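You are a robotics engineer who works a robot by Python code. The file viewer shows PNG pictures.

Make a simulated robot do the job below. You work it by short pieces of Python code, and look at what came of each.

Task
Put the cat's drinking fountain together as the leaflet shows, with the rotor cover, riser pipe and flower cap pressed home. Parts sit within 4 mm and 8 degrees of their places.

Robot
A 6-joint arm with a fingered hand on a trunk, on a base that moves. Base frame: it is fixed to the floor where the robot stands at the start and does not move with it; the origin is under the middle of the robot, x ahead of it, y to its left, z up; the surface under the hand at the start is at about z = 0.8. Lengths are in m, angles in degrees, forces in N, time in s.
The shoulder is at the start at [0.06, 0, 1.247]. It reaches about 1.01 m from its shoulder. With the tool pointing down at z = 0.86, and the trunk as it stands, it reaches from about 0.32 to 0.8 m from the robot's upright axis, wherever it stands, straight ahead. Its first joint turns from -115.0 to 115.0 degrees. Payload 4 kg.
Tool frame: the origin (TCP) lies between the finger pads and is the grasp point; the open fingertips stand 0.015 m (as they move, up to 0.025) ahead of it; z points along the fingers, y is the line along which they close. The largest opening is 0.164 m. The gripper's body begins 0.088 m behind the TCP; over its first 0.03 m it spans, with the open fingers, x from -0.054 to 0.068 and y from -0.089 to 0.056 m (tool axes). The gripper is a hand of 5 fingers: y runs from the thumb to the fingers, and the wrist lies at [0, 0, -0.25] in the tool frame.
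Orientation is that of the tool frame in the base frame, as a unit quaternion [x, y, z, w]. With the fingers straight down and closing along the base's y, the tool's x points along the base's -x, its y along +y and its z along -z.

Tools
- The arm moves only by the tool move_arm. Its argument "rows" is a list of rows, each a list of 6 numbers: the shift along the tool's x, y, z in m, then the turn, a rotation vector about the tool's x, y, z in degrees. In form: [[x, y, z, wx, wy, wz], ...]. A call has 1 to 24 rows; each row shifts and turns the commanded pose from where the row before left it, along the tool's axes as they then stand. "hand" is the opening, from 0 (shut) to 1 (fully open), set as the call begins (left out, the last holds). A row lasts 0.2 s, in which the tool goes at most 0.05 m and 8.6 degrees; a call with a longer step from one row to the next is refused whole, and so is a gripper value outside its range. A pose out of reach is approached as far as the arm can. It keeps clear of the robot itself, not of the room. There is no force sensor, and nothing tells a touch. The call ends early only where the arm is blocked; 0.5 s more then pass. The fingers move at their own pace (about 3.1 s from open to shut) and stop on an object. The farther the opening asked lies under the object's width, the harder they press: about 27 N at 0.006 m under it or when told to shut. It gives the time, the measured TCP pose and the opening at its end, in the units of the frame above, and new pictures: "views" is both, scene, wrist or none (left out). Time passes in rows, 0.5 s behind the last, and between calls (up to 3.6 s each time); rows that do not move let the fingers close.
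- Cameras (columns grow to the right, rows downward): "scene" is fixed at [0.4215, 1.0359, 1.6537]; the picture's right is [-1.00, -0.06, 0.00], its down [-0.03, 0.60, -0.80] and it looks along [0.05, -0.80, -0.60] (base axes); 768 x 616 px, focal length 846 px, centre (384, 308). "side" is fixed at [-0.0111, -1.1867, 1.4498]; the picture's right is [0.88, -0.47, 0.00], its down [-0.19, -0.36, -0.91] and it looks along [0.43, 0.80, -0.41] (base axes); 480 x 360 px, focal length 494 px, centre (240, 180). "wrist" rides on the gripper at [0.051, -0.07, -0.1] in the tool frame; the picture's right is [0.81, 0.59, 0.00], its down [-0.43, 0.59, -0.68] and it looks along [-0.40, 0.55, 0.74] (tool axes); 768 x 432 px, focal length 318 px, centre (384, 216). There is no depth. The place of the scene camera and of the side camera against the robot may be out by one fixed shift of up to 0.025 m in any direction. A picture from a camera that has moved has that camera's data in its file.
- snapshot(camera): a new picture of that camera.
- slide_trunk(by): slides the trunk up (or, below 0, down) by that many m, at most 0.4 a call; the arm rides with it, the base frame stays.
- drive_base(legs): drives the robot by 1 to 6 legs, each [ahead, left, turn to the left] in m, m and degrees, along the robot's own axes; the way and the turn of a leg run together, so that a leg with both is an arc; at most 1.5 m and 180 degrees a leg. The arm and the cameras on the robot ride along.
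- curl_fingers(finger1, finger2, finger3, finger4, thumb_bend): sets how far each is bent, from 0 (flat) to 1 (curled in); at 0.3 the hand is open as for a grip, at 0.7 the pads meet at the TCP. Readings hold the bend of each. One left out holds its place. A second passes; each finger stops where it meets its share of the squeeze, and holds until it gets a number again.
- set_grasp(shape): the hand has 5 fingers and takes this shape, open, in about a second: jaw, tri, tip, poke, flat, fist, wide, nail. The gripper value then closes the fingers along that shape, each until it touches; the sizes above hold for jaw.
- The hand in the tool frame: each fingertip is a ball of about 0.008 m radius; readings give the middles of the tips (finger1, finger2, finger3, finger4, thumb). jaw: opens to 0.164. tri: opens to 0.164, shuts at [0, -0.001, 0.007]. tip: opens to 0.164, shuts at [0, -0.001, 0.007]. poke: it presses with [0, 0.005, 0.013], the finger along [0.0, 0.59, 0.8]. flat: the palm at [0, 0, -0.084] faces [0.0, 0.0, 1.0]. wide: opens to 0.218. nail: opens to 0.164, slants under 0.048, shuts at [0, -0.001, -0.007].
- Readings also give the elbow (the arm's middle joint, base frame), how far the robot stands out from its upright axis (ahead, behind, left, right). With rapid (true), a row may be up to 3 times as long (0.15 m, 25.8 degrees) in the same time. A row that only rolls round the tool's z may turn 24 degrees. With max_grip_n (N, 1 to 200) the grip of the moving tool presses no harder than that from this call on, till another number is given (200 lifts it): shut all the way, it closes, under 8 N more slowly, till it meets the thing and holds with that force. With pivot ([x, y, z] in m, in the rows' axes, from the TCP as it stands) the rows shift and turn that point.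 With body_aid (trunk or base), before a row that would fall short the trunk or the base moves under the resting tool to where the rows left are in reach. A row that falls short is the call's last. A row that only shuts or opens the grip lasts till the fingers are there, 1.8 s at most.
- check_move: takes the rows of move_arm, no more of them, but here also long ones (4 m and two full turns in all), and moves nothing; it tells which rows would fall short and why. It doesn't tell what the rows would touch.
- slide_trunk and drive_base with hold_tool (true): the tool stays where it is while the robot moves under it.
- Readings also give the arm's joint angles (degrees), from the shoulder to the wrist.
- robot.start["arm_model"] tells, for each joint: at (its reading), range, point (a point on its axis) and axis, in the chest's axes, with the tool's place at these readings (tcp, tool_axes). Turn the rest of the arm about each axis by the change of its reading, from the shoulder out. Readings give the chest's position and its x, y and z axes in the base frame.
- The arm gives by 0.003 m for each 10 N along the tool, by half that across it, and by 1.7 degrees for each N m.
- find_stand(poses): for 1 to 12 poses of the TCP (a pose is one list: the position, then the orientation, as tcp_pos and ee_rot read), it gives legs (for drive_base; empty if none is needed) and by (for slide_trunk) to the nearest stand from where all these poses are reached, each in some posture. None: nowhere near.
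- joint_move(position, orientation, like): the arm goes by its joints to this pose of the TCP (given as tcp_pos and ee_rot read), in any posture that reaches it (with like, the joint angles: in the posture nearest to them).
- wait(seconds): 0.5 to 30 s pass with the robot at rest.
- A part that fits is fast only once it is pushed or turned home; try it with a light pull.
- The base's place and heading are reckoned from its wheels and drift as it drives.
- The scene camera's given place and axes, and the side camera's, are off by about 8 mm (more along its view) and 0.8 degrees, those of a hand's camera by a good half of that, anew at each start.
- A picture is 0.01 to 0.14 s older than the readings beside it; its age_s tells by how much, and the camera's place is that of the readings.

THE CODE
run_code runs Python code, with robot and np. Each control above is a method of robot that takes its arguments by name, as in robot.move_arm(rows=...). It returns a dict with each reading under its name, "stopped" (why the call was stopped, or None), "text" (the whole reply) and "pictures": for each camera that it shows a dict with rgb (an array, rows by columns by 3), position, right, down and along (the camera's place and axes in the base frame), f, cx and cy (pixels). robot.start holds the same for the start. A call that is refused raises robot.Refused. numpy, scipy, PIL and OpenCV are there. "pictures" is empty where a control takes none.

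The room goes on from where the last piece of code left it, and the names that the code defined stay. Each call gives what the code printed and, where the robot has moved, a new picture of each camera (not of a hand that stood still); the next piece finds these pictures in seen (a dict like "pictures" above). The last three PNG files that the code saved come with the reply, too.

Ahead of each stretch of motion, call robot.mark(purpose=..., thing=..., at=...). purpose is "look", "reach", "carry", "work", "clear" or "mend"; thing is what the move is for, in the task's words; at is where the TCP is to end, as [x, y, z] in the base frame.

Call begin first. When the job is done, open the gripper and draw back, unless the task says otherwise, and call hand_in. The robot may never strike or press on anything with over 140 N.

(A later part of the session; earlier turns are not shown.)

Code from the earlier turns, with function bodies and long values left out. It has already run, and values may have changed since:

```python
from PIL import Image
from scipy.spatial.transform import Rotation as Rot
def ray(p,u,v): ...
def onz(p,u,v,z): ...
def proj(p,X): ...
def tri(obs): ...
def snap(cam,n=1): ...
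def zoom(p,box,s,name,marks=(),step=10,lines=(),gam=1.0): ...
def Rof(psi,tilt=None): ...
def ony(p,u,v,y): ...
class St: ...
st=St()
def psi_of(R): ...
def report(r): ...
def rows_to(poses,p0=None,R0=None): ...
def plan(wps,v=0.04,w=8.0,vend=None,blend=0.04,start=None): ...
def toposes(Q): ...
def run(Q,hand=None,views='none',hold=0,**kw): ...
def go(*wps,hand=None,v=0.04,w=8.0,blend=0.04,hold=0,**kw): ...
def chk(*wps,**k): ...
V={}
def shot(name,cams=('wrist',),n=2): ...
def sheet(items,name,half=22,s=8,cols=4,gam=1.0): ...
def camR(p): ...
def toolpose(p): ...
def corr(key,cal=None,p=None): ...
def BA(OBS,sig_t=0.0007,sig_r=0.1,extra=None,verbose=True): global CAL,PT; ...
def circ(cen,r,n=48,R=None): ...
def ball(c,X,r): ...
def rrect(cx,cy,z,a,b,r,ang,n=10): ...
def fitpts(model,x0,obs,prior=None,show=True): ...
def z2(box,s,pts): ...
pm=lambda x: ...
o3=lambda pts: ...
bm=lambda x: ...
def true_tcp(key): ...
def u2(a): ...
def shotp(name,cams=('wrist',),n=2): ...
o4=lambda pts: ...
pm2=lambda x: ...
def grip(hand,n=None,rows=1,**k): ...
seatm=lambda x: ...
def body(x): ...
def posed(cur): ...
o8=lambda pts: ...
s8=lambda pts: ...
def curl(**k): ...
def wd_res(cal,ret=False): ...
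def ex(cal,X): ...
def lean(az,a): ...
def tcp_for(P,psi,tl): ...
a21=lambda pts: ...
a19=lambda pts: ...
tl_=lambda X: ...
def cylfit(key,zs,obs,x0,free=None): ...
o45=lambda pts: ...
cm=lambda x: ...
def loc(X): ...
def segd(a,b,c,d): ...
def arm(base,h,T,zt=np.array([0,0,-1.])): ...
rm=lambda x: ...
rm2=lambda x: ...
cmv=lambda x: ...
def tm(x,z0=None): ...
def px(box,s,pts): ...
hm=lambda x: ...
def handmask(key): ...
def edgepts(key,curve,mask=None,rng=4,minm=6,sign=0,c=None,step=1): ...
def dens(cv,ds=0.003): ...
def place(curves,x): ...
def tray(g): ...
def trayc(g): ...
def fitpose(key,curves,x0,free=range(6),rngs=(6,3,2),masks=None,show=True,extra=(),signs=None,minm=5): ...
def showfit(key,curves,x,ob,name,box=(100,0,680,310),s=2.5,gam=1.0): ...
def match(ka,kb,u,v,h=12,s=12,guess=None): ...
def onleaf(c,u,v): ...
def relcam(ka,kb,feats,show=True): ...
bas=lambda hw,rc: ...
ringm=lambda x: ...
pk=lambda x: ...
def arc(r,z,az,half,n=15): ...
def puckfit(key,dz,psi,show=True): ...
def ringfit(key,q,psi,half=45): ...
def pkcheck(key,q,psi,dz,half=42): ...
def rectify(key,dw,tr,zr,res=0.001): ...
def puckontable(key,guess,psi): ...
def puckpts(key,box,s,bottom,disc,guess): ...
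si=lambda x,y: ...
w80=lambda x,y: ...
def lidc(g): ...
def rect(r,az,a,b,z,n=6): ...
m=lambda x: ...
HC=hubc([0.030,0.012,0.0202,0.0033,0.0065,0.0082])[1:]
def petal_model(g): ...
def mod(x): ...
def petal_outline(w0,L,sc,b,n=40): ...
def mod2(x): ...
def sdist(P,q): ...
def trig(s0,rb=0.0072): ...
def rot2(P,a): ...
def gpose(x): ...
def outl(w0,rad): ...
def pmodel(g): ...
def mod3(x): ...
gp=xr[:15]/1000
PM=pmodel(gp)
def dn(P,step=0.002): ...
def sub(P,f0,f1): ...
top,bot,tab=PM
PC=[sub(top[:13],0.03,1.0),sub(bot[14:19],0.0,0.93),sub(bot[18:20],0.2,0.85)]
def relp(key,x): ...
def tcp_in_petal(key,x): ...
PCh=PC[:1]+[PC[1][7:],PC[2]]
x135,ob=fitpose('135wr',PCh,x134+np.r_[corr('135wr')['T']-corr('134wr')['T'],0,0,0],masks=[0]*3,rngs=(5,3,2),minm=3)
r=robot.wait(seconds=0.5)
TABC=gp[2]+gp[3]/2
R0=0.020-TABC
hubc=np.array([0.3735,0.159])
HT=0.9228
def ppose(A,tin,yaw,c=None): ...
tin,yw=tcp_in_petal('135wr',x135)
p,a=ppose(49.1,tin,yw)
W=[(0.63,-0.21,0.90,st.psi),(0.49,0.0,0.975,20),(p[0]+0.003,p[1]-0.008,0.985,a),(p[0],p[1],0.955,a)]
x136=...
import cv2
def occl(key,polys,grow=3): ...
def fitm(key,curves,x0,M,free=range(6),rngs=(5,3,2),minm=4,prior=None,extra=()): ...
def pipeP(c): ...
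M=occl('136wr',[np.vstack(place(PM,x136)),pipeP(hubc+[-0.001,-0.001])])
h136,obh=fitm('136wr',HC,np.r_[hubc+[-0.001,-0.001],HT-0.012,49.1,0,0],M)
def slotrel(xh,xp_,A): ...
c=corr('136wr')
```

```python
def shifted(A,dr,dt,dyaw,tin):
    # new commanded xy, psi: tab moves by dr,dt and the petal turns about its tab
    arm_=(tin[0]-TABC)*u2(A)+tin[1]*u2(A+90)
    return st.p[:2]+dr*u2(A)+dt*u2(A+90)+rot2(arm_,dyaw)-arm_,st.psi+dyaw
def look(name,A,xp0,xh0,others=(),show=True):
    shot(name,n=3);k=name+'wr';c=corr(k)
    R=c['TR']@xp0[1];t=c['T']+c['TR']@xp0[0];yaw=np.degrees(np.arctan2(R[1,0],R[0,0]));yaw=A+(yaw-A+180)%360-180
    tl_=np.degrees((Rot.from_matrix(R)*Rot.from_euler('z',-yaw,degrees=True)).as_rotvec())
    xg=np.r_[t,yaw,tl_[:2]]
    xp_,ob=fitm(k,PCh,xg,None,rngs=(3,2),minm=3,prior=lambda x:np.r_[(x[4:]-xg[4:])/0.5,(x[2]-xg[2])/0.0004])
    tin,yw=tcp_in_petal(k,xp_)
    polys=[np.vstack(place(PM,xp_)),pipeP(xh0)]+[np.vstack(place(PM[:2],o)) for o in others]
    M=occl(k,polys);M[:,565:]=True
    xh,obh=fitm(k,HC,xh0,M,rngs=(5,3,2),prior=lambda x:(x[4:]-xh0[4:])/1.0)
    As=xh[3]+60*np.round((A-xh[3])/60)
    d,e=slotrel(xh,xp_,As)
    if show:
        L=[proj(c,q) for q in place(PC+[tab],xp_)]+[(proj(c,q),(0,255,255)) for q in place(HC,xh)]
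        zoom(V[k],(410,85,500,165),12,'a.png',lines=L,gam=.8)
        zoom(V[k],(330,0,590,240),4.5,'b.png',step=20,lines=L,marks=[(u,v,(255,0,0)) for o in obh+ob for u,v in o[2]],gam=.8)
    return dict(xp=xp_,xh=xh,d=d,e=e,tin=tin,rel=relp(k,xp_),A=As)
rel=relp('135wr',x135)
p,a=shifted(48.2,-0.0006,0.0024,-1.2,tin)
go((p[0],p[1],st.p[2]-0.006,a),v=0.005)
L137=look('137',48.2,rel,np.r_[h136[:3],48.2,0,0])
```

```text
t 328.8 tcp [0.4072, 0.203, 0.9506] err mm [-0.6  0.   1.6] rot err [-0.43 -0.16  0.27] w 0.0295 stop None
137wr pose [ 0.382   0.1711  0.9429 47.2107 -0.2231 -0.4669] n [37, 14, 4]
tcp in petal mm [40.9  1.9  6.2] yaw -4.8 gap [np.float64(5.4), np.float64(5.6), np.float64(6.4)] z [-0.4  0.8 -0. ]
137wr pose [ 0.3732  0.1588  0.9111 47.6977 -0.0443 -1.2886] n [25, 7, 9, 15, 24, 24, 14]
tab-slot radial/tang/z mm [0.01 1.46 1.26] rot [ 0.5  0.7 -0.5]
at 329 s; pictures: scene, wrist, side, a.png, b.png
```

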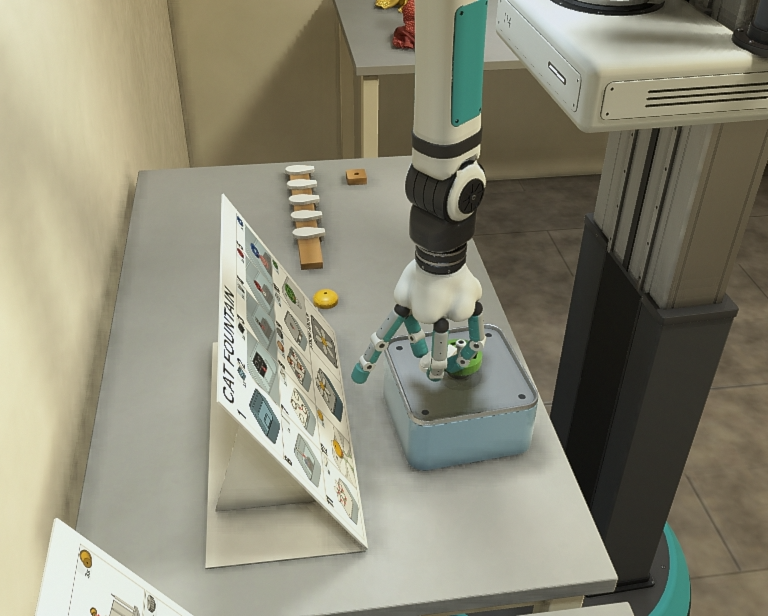

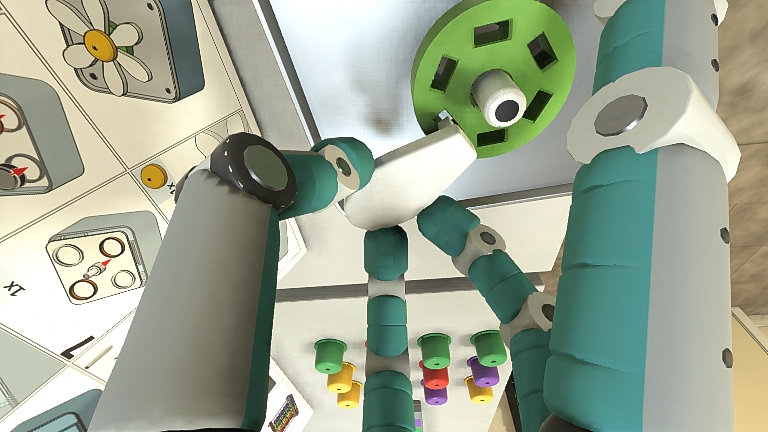

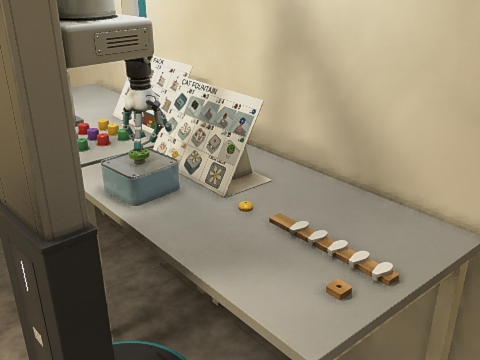

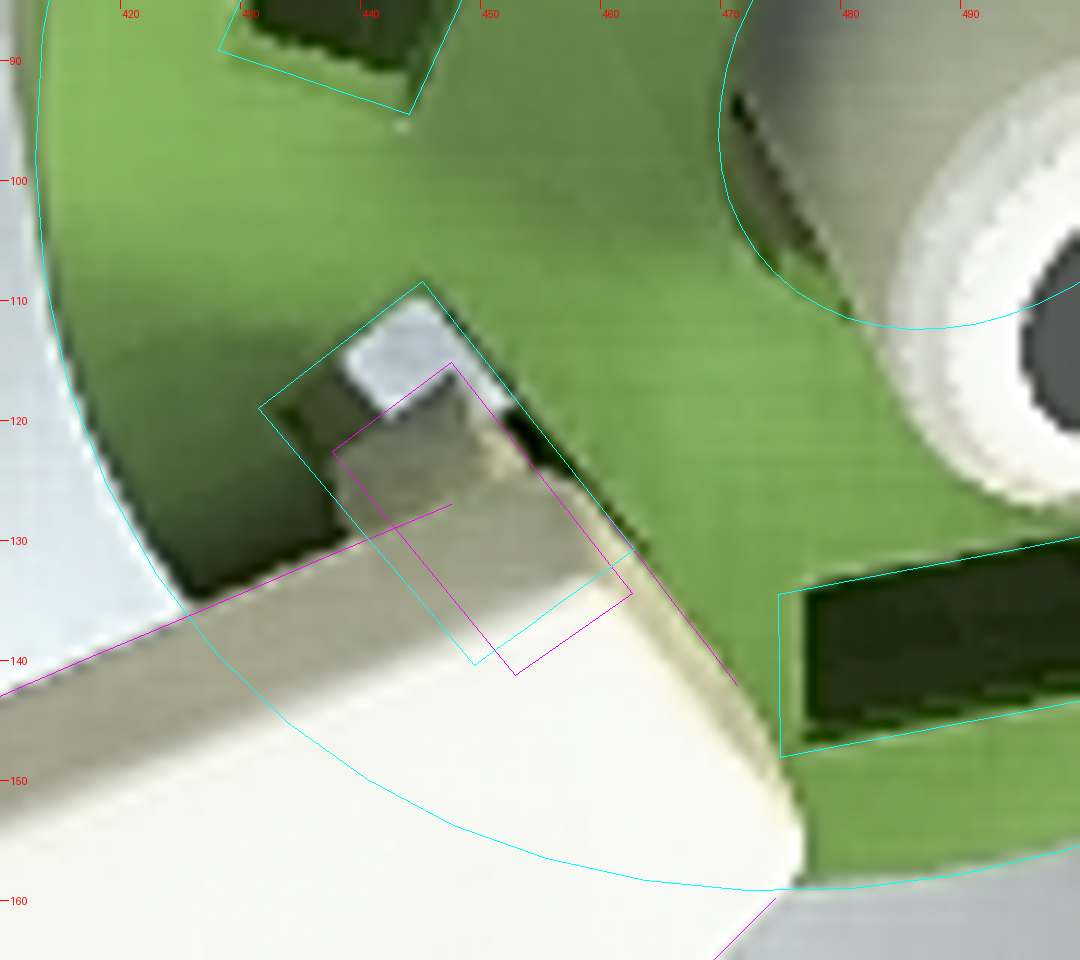

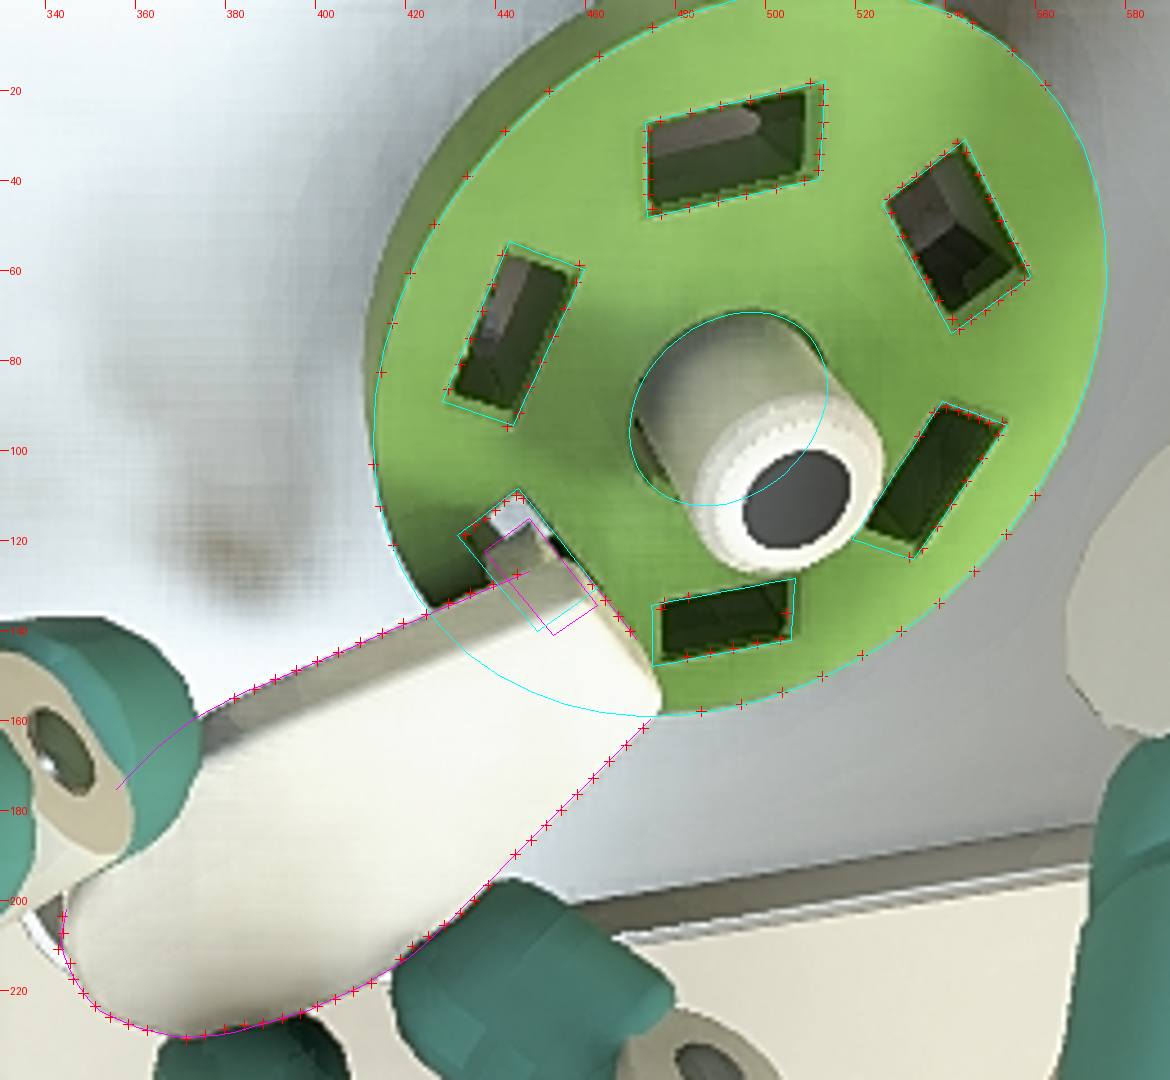

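```python
p,a=shifted(47.7,0.0,-0.0012,0.3,L137['tin'])
z=st.p[2]
go((p[0],p[1],z-0.0005,a),(p[0],p[1],z-0.004,a),v=0.002,blend=0.0005)
L138=look('138',47.7,L137['rel'],np.r_[L137['xh'][:4],0,0])
```

```text
t 329.7 tcp [0.4077, 0.2028, 0.9455] err mm [-0.9  0.5  0.5] rot err [-0.43 -0.17 -0.03] w 0.0295 stop None
138wr pose [ 0.381   0.1719  0.939  46.9013 -0.4221 -0.4357] n [37, 14, 4]
tcp in petal mm [40.9  1.5  6.4] yaw -4.5 gap [np.float64(5.0), np.float64(5.6), np.float64(6.2)] z [-0.3 -0.1  0.6]
138wr pose [ 0.3726  0.1596  0.9106 47.5237  0.0214 -0.761 ] n [28, 1, 9, 17, 24, 24, 15]
tab-slot radial/tang/z mm [-0.38  1.71 -2.07] rot [-0.1  0.5 -0.6]
at 330 s; pictures: scene, wrist, side, a.png, b.png
```

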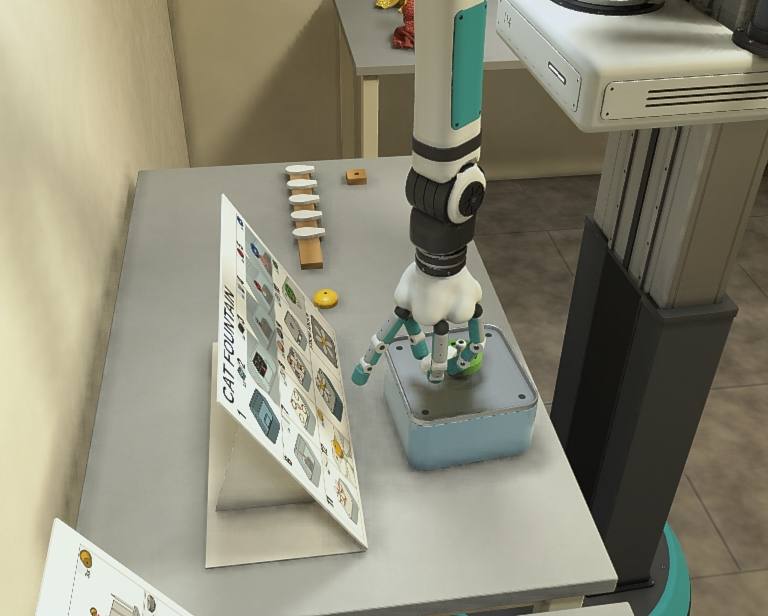

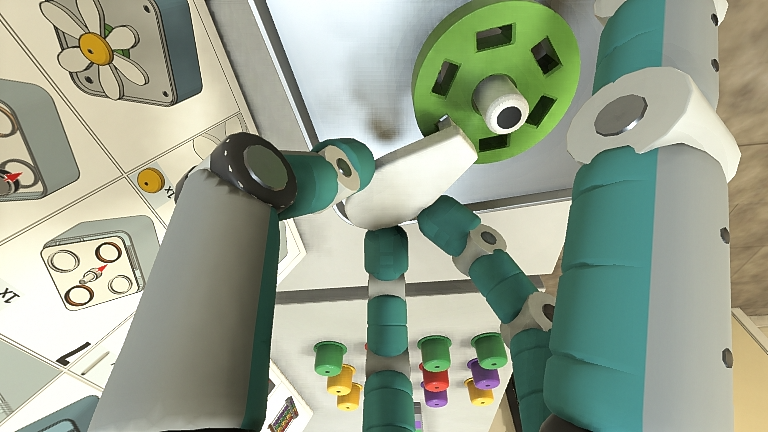

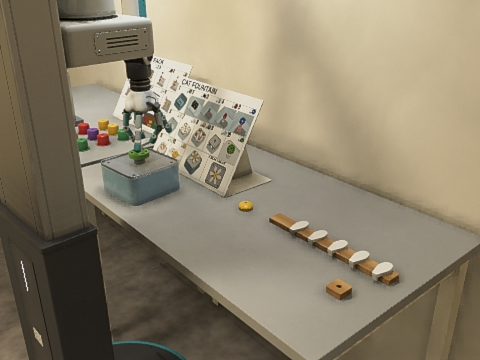

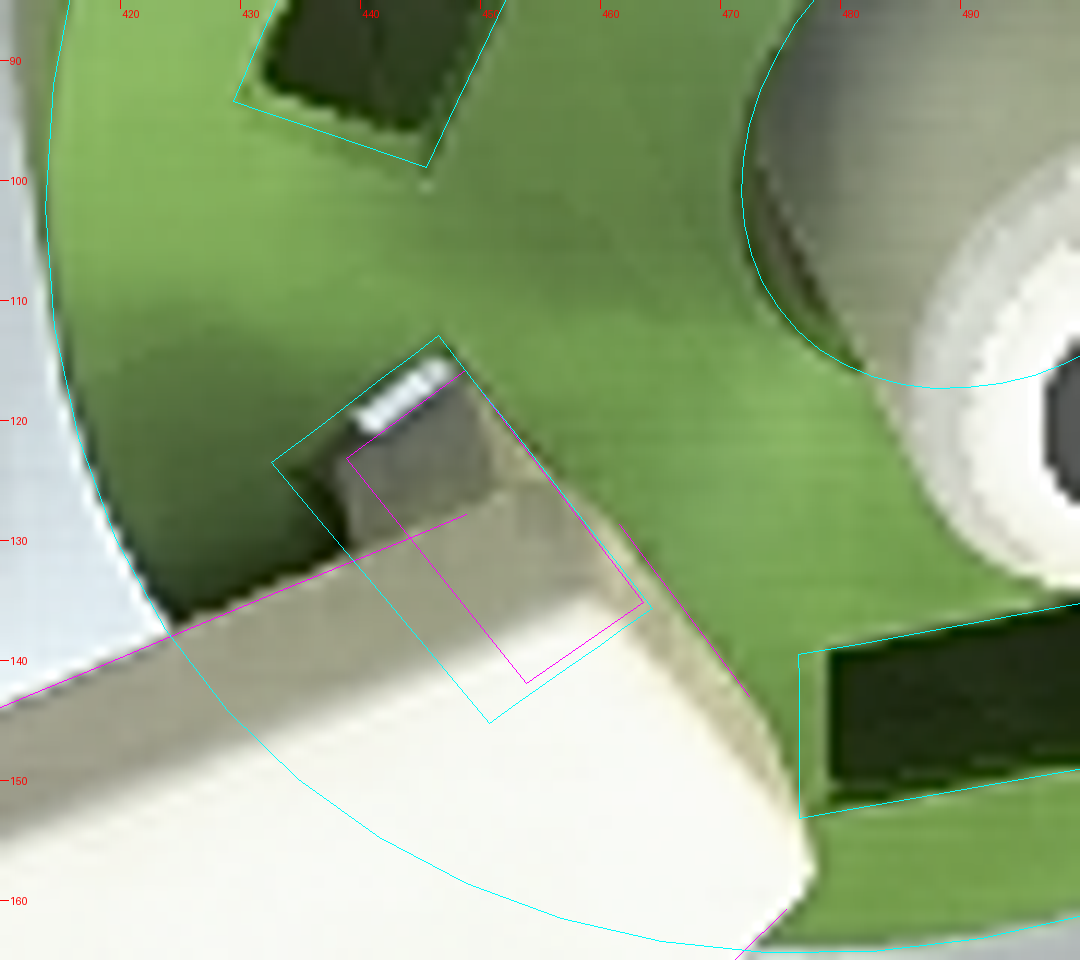

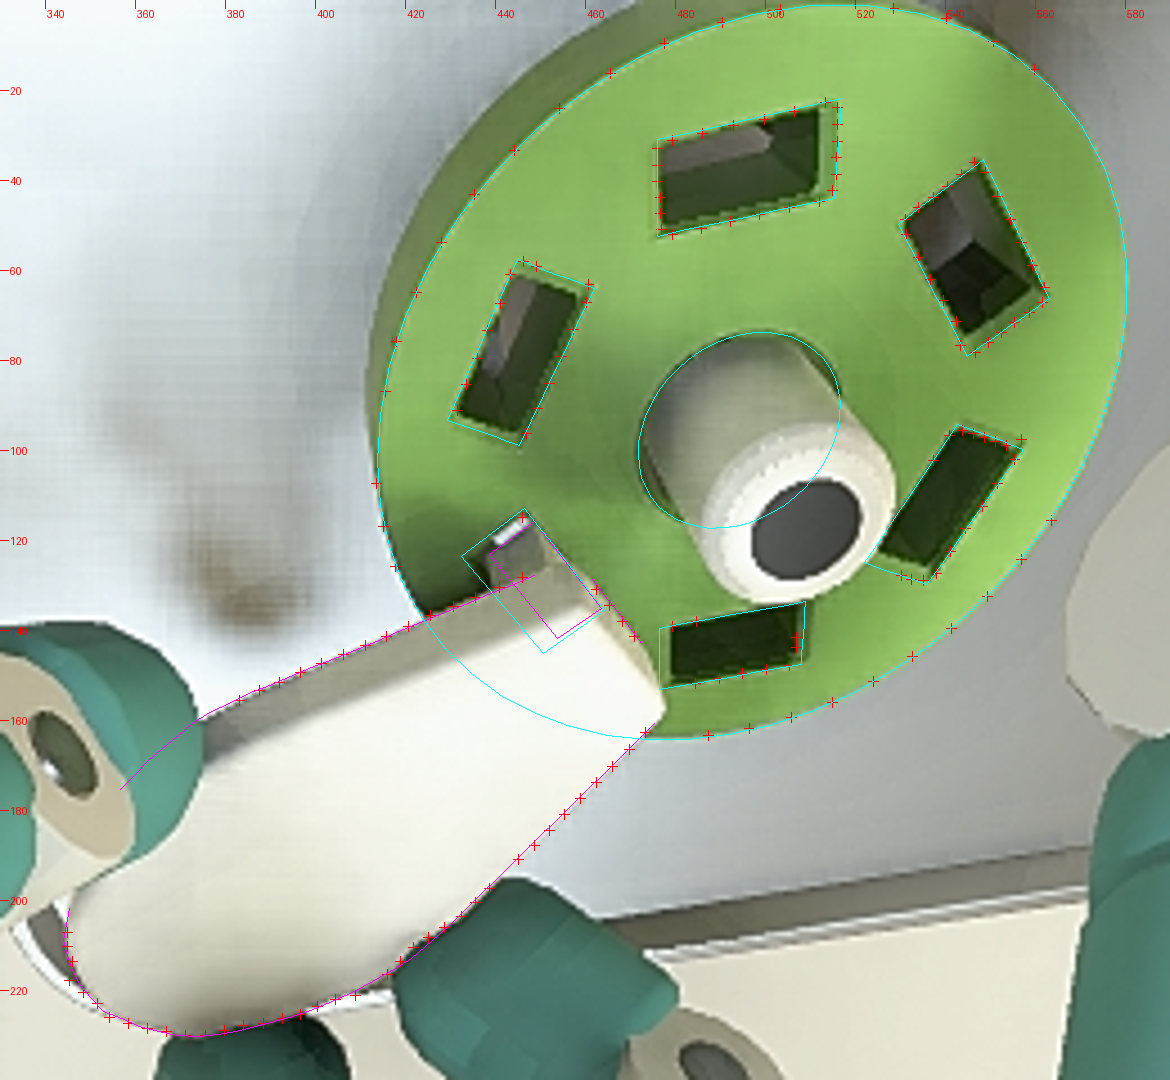

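```python
p,a=shifted(47.6,0.0003,-0.0014,0.3,L138['tin'])
go((p[0],p[1],st.p[2],a),v=0.002)
L139=look('139',47.7,L137['rel'],np.r_[L138['xh'][:4],0,0])
sheet([(V[k],462,140) for k in('136wr','137wr','138wr','139wr')],'c.png',half=35,s=8,cols=2)
```

```text
t 330.6 tcp [0.4101, 0.2005, 0.945] err mm [ 0.5 -1.2  0. ] rot err [-0.11 -0.04 -0.07] w 0.0297 stop None
139wr pose [ 0.3837  0.168   0.9402 48.2561 -0.0675 -0.4488] n [38, 14, 4]
tcp in petal mm [41.1  1.7  6.1] yaw -5.6 gap [np.float64(5.3), np.float64(6.1), np.float64(6.0)] z [-0.6 -0.6  0.3]
139wr pose [ 0.3728  0.1575  0.912  47.2145  0.0571  0.016 ] n [29, 20, 7, 15, 15, 20, 24]
tab-slot radial/tang/z mm [ 0.01 -0.89 -2.02] rot [-0.4 -0.2  1. ]
at 331 s; pictures: scene, wrist, side, a.png, b.png, c.png
```

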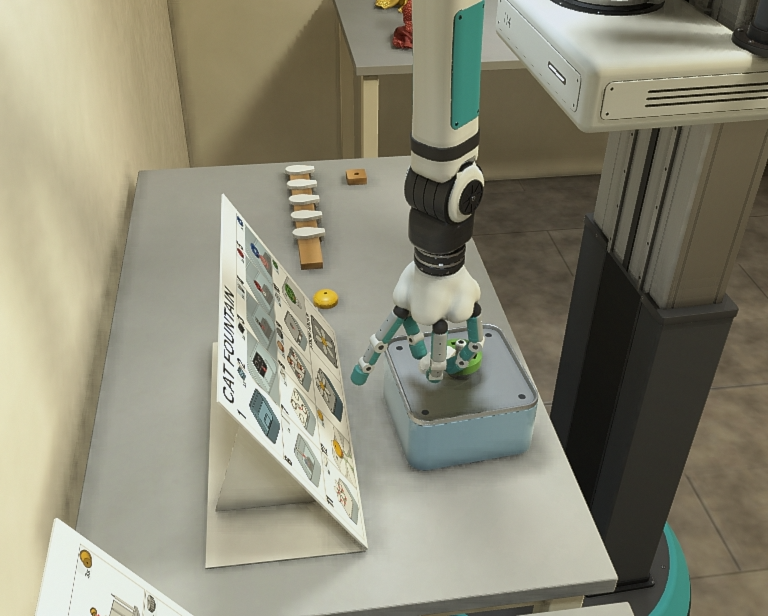

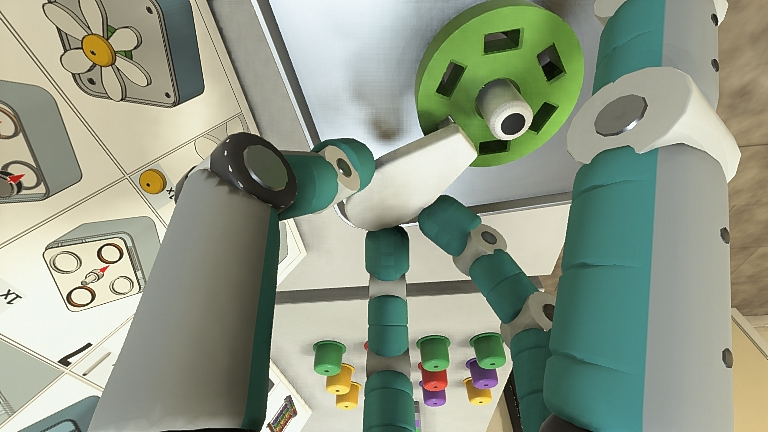

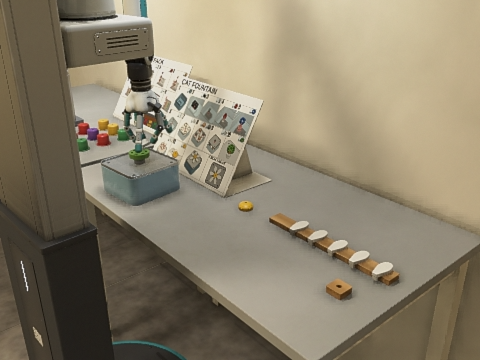

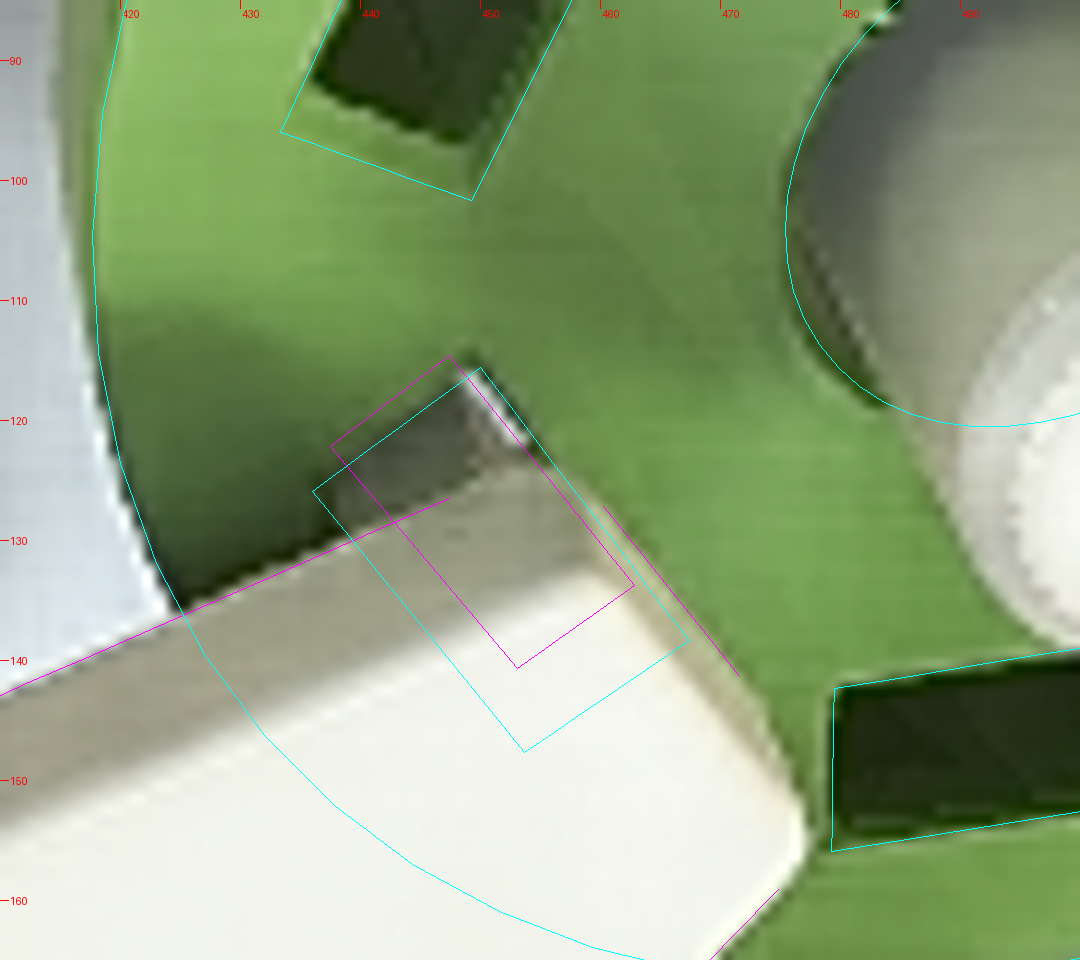

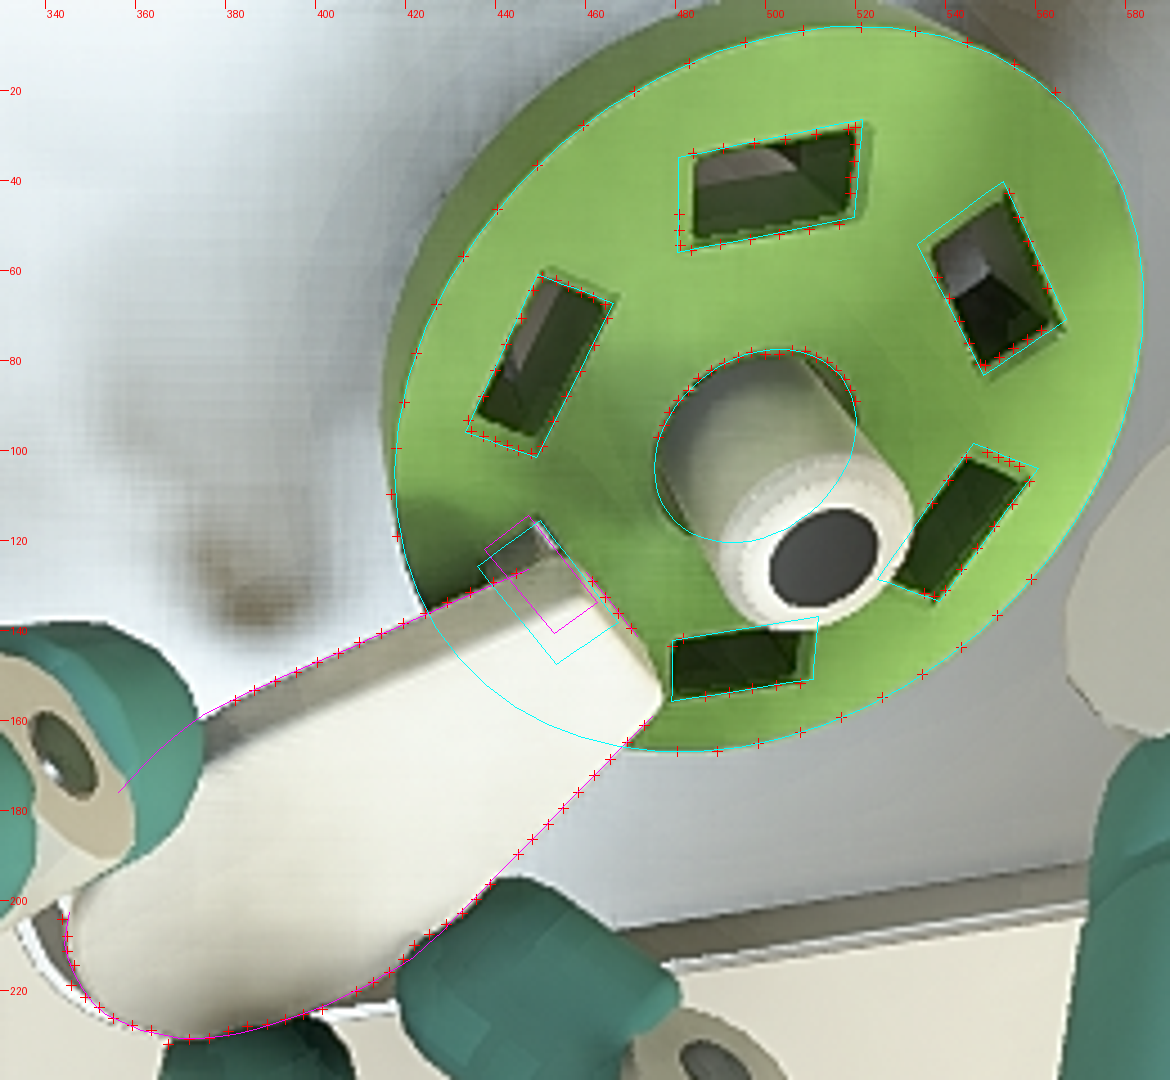

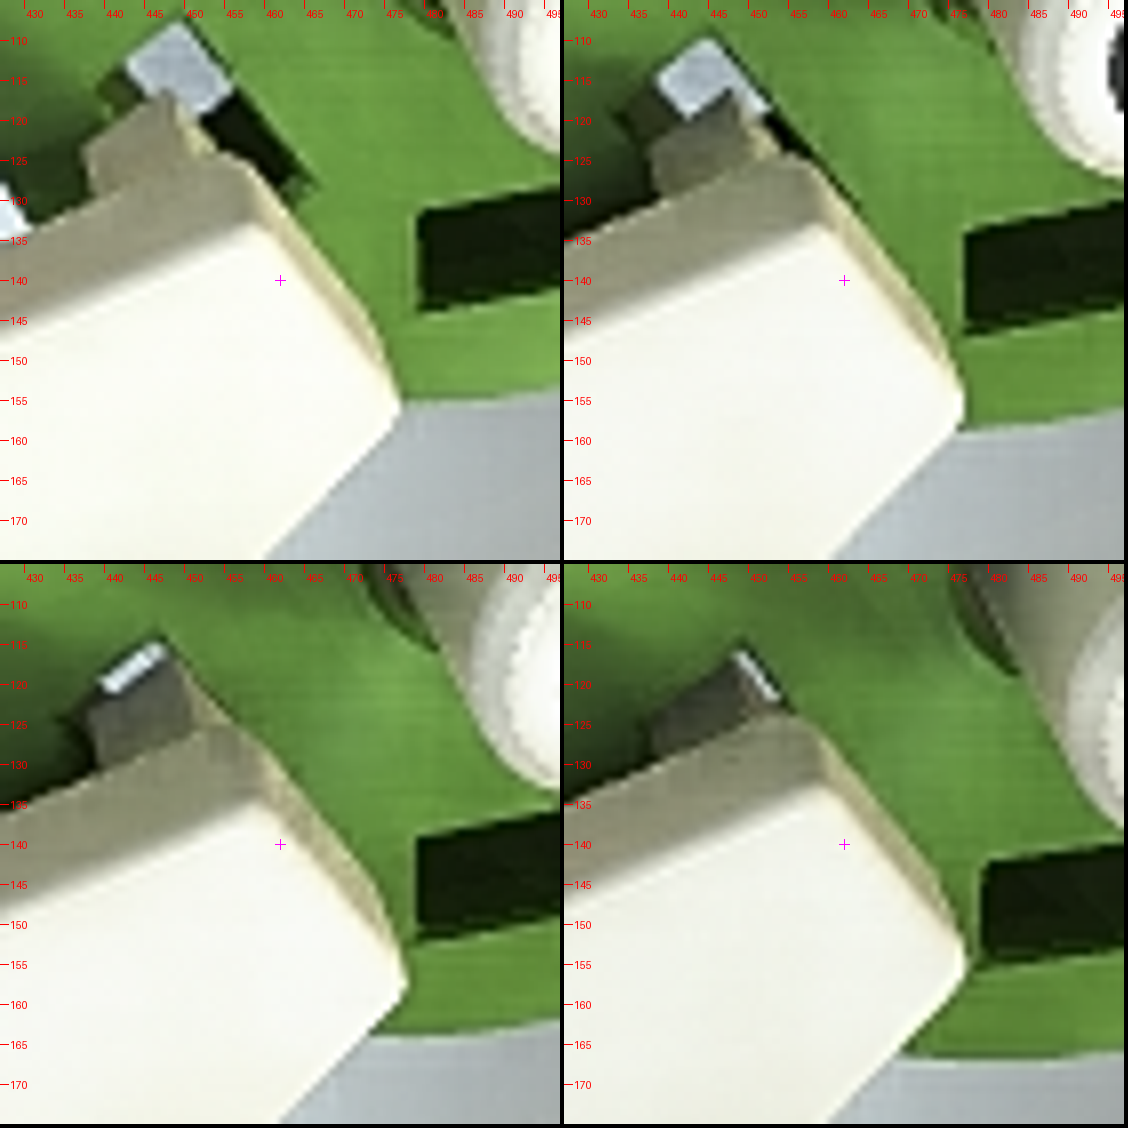

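```python
p,a=shifted(47.0,0.0,0.0006,-0.8,L139['tin'])
go((p[0],p[1],st.p[2]-0.0084,a),v=0.004)
L140=look('140',47.0,L137['rel'],np.r_[L139['xh'][:3],46,0,0])
```

```text
t 331.8 tcp [0.4088, 0.202, 0.9358] err mm [-0.8  0.3 -0.8] rot err [-0.21 -0.08  0.32] w 0.0298 stop None
140wr pose [ 0.3833  0.1699  0.9299 48.2326 -0.1078 -0.4931] n [40, 14, 4]
tcp in petal mm [41.2  1.7  6. ] yaw -6.0 gap [np.float64(5.3), np.float64(6.2), np.float64(6.0)] z [-0.7 -0.8  0.2]
140wr pose [ 0.3731  0.159   0.9093 44.7295 -0.0319 -0.392 ] n [28, 18, 10, 10, 16, 24, 23]
tab-slot radial/tang/z mm [-0.22  0.68 -9.8 ] rot [-0.1 -0.   3.5]
at 332 s; pictures: scene, wrist, side, a.png, b.png
```

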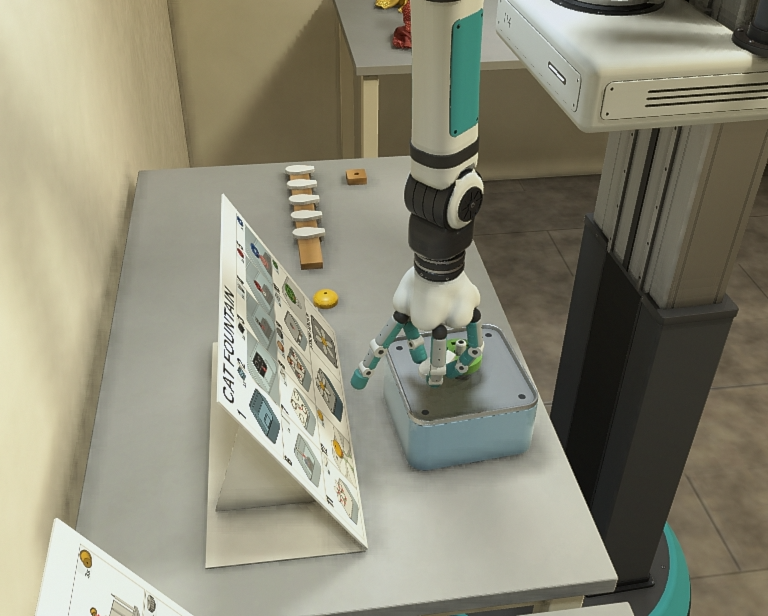

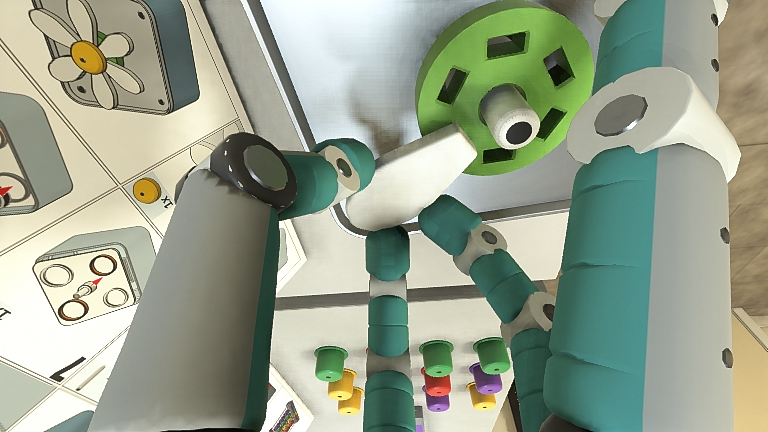

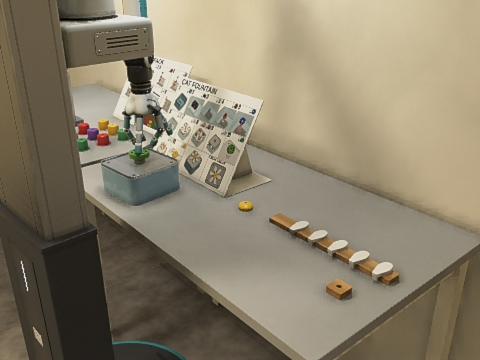

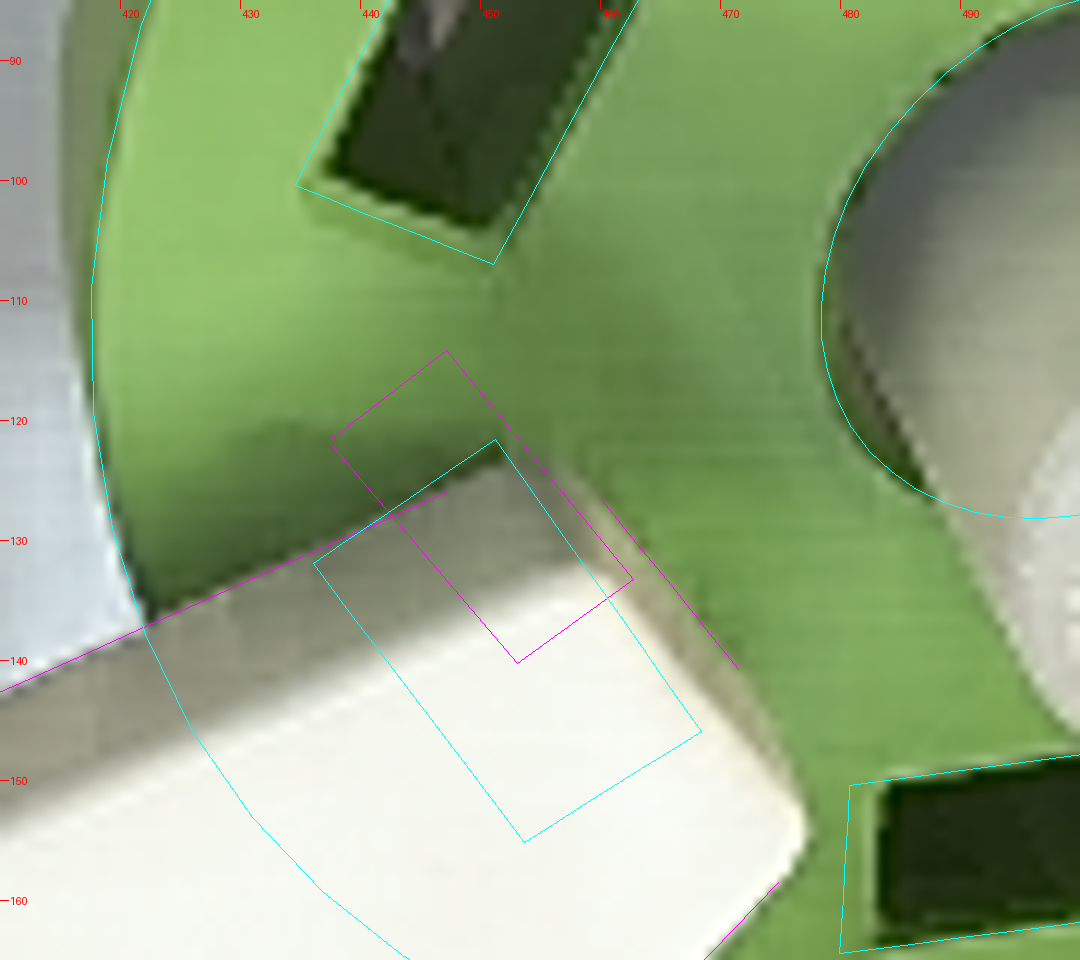

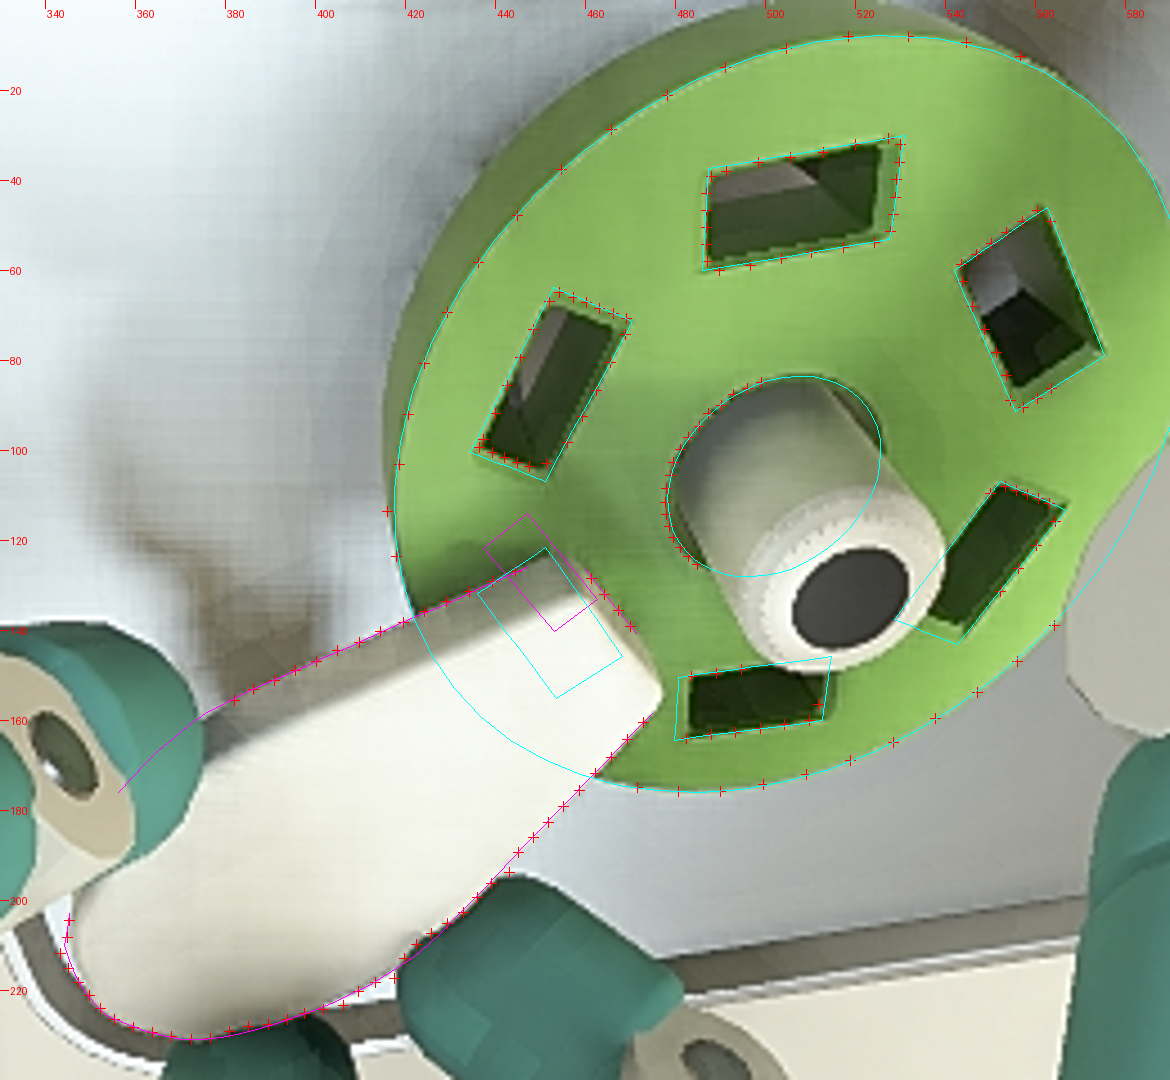

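```python
go((st.p[0],st.p[1],st.p[2]-0.0006,st.psi),v=0.004)
robot.mark(purpose='clear',thing='first petal',at=[st.p[0],st.p[1],0.965])
r=grip(0.27,rows=1)
go((st.p[0],st.p[1],0.965,st.psi),v=0.012)
shot('141',('wrist','scene','side'),n=3)
k='141wr';c=corr(k)
xp0=np.r_[L140['xp'][:4],0,0]
x141,ob=fitm(k,PCh,xp0,None,rngs=(6,3,2),minm=3)
M=occl(k,[np.vstack(place(PM,x141)),pipeP(hubc)]);M[:,565:]=True
h141,obh=fitm(k,HC,np.r_[L140['xh'][:4],0,0],M)
slotrel(h141,x141,h141[3])
L=[proj(c,q) for q in place(PC+[tab],x141)]+[(proj(c,q),(0,255,255)) for q in place(HC,h141)]
zoom(V[k],(320,0,590,220),4.5,'a.png',step=20,lines=L,gam=.8)
a=zoom(V['141si'],(115,130,175,180),12,None);b=zoom(V['141sc'],(405,325,495,400),8,None)
S=Image.new('RGB',(1440,600));S.paste(a,(0,0));S.paste(b,(720,0));S.save('b.png')
```

```text
t 332.0 tcp [0.4089, 0.202, 0.9357] err mm [-0.7  0.3 -0.3] rot err [-0.21 -0.08  0.32] w 0.0298 stop None
t 333.6 tcp [0.4104, 0.201, 0.9356] err mm [ 0.8 -0.7 -0.4] rot err [-0.21 -0.08  0.32] w 0.0445 stop None
tips [[111.9, -35.5, -10.4], [18.0, 24.1, 6.4], [-17.6, 24.5, 7.2], [-112.3, -35.6, -10.1], [0.4, -29.7, 7.5]] [0.0, 0.6, 0.59, 0.0, 0.59]
t 334.7 tcp [0.4099, 0.201, 0.9655] err mm [ 0.3 -0.7  0.5] rot err [-0.21 -0.08  0.32] w 0.0448 stop None
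141wr pose [  0.3831   0.1727   0.9301  49.0024 -14.5838  -8.5902] n [39, 9, 4]
141wr pose [ 0.3728  0.157   0.9109 44.9212  0.3391  0.4037] n [34, 20, 13, 17, 24, 24, 24]
tab-slot radial/tang/z mm [  1.74  -0.99 -10.7 ] rot [-16.8   4.8   4. ]
at 335 s; pictures: scene, wrist, side, a.png, b.png
```

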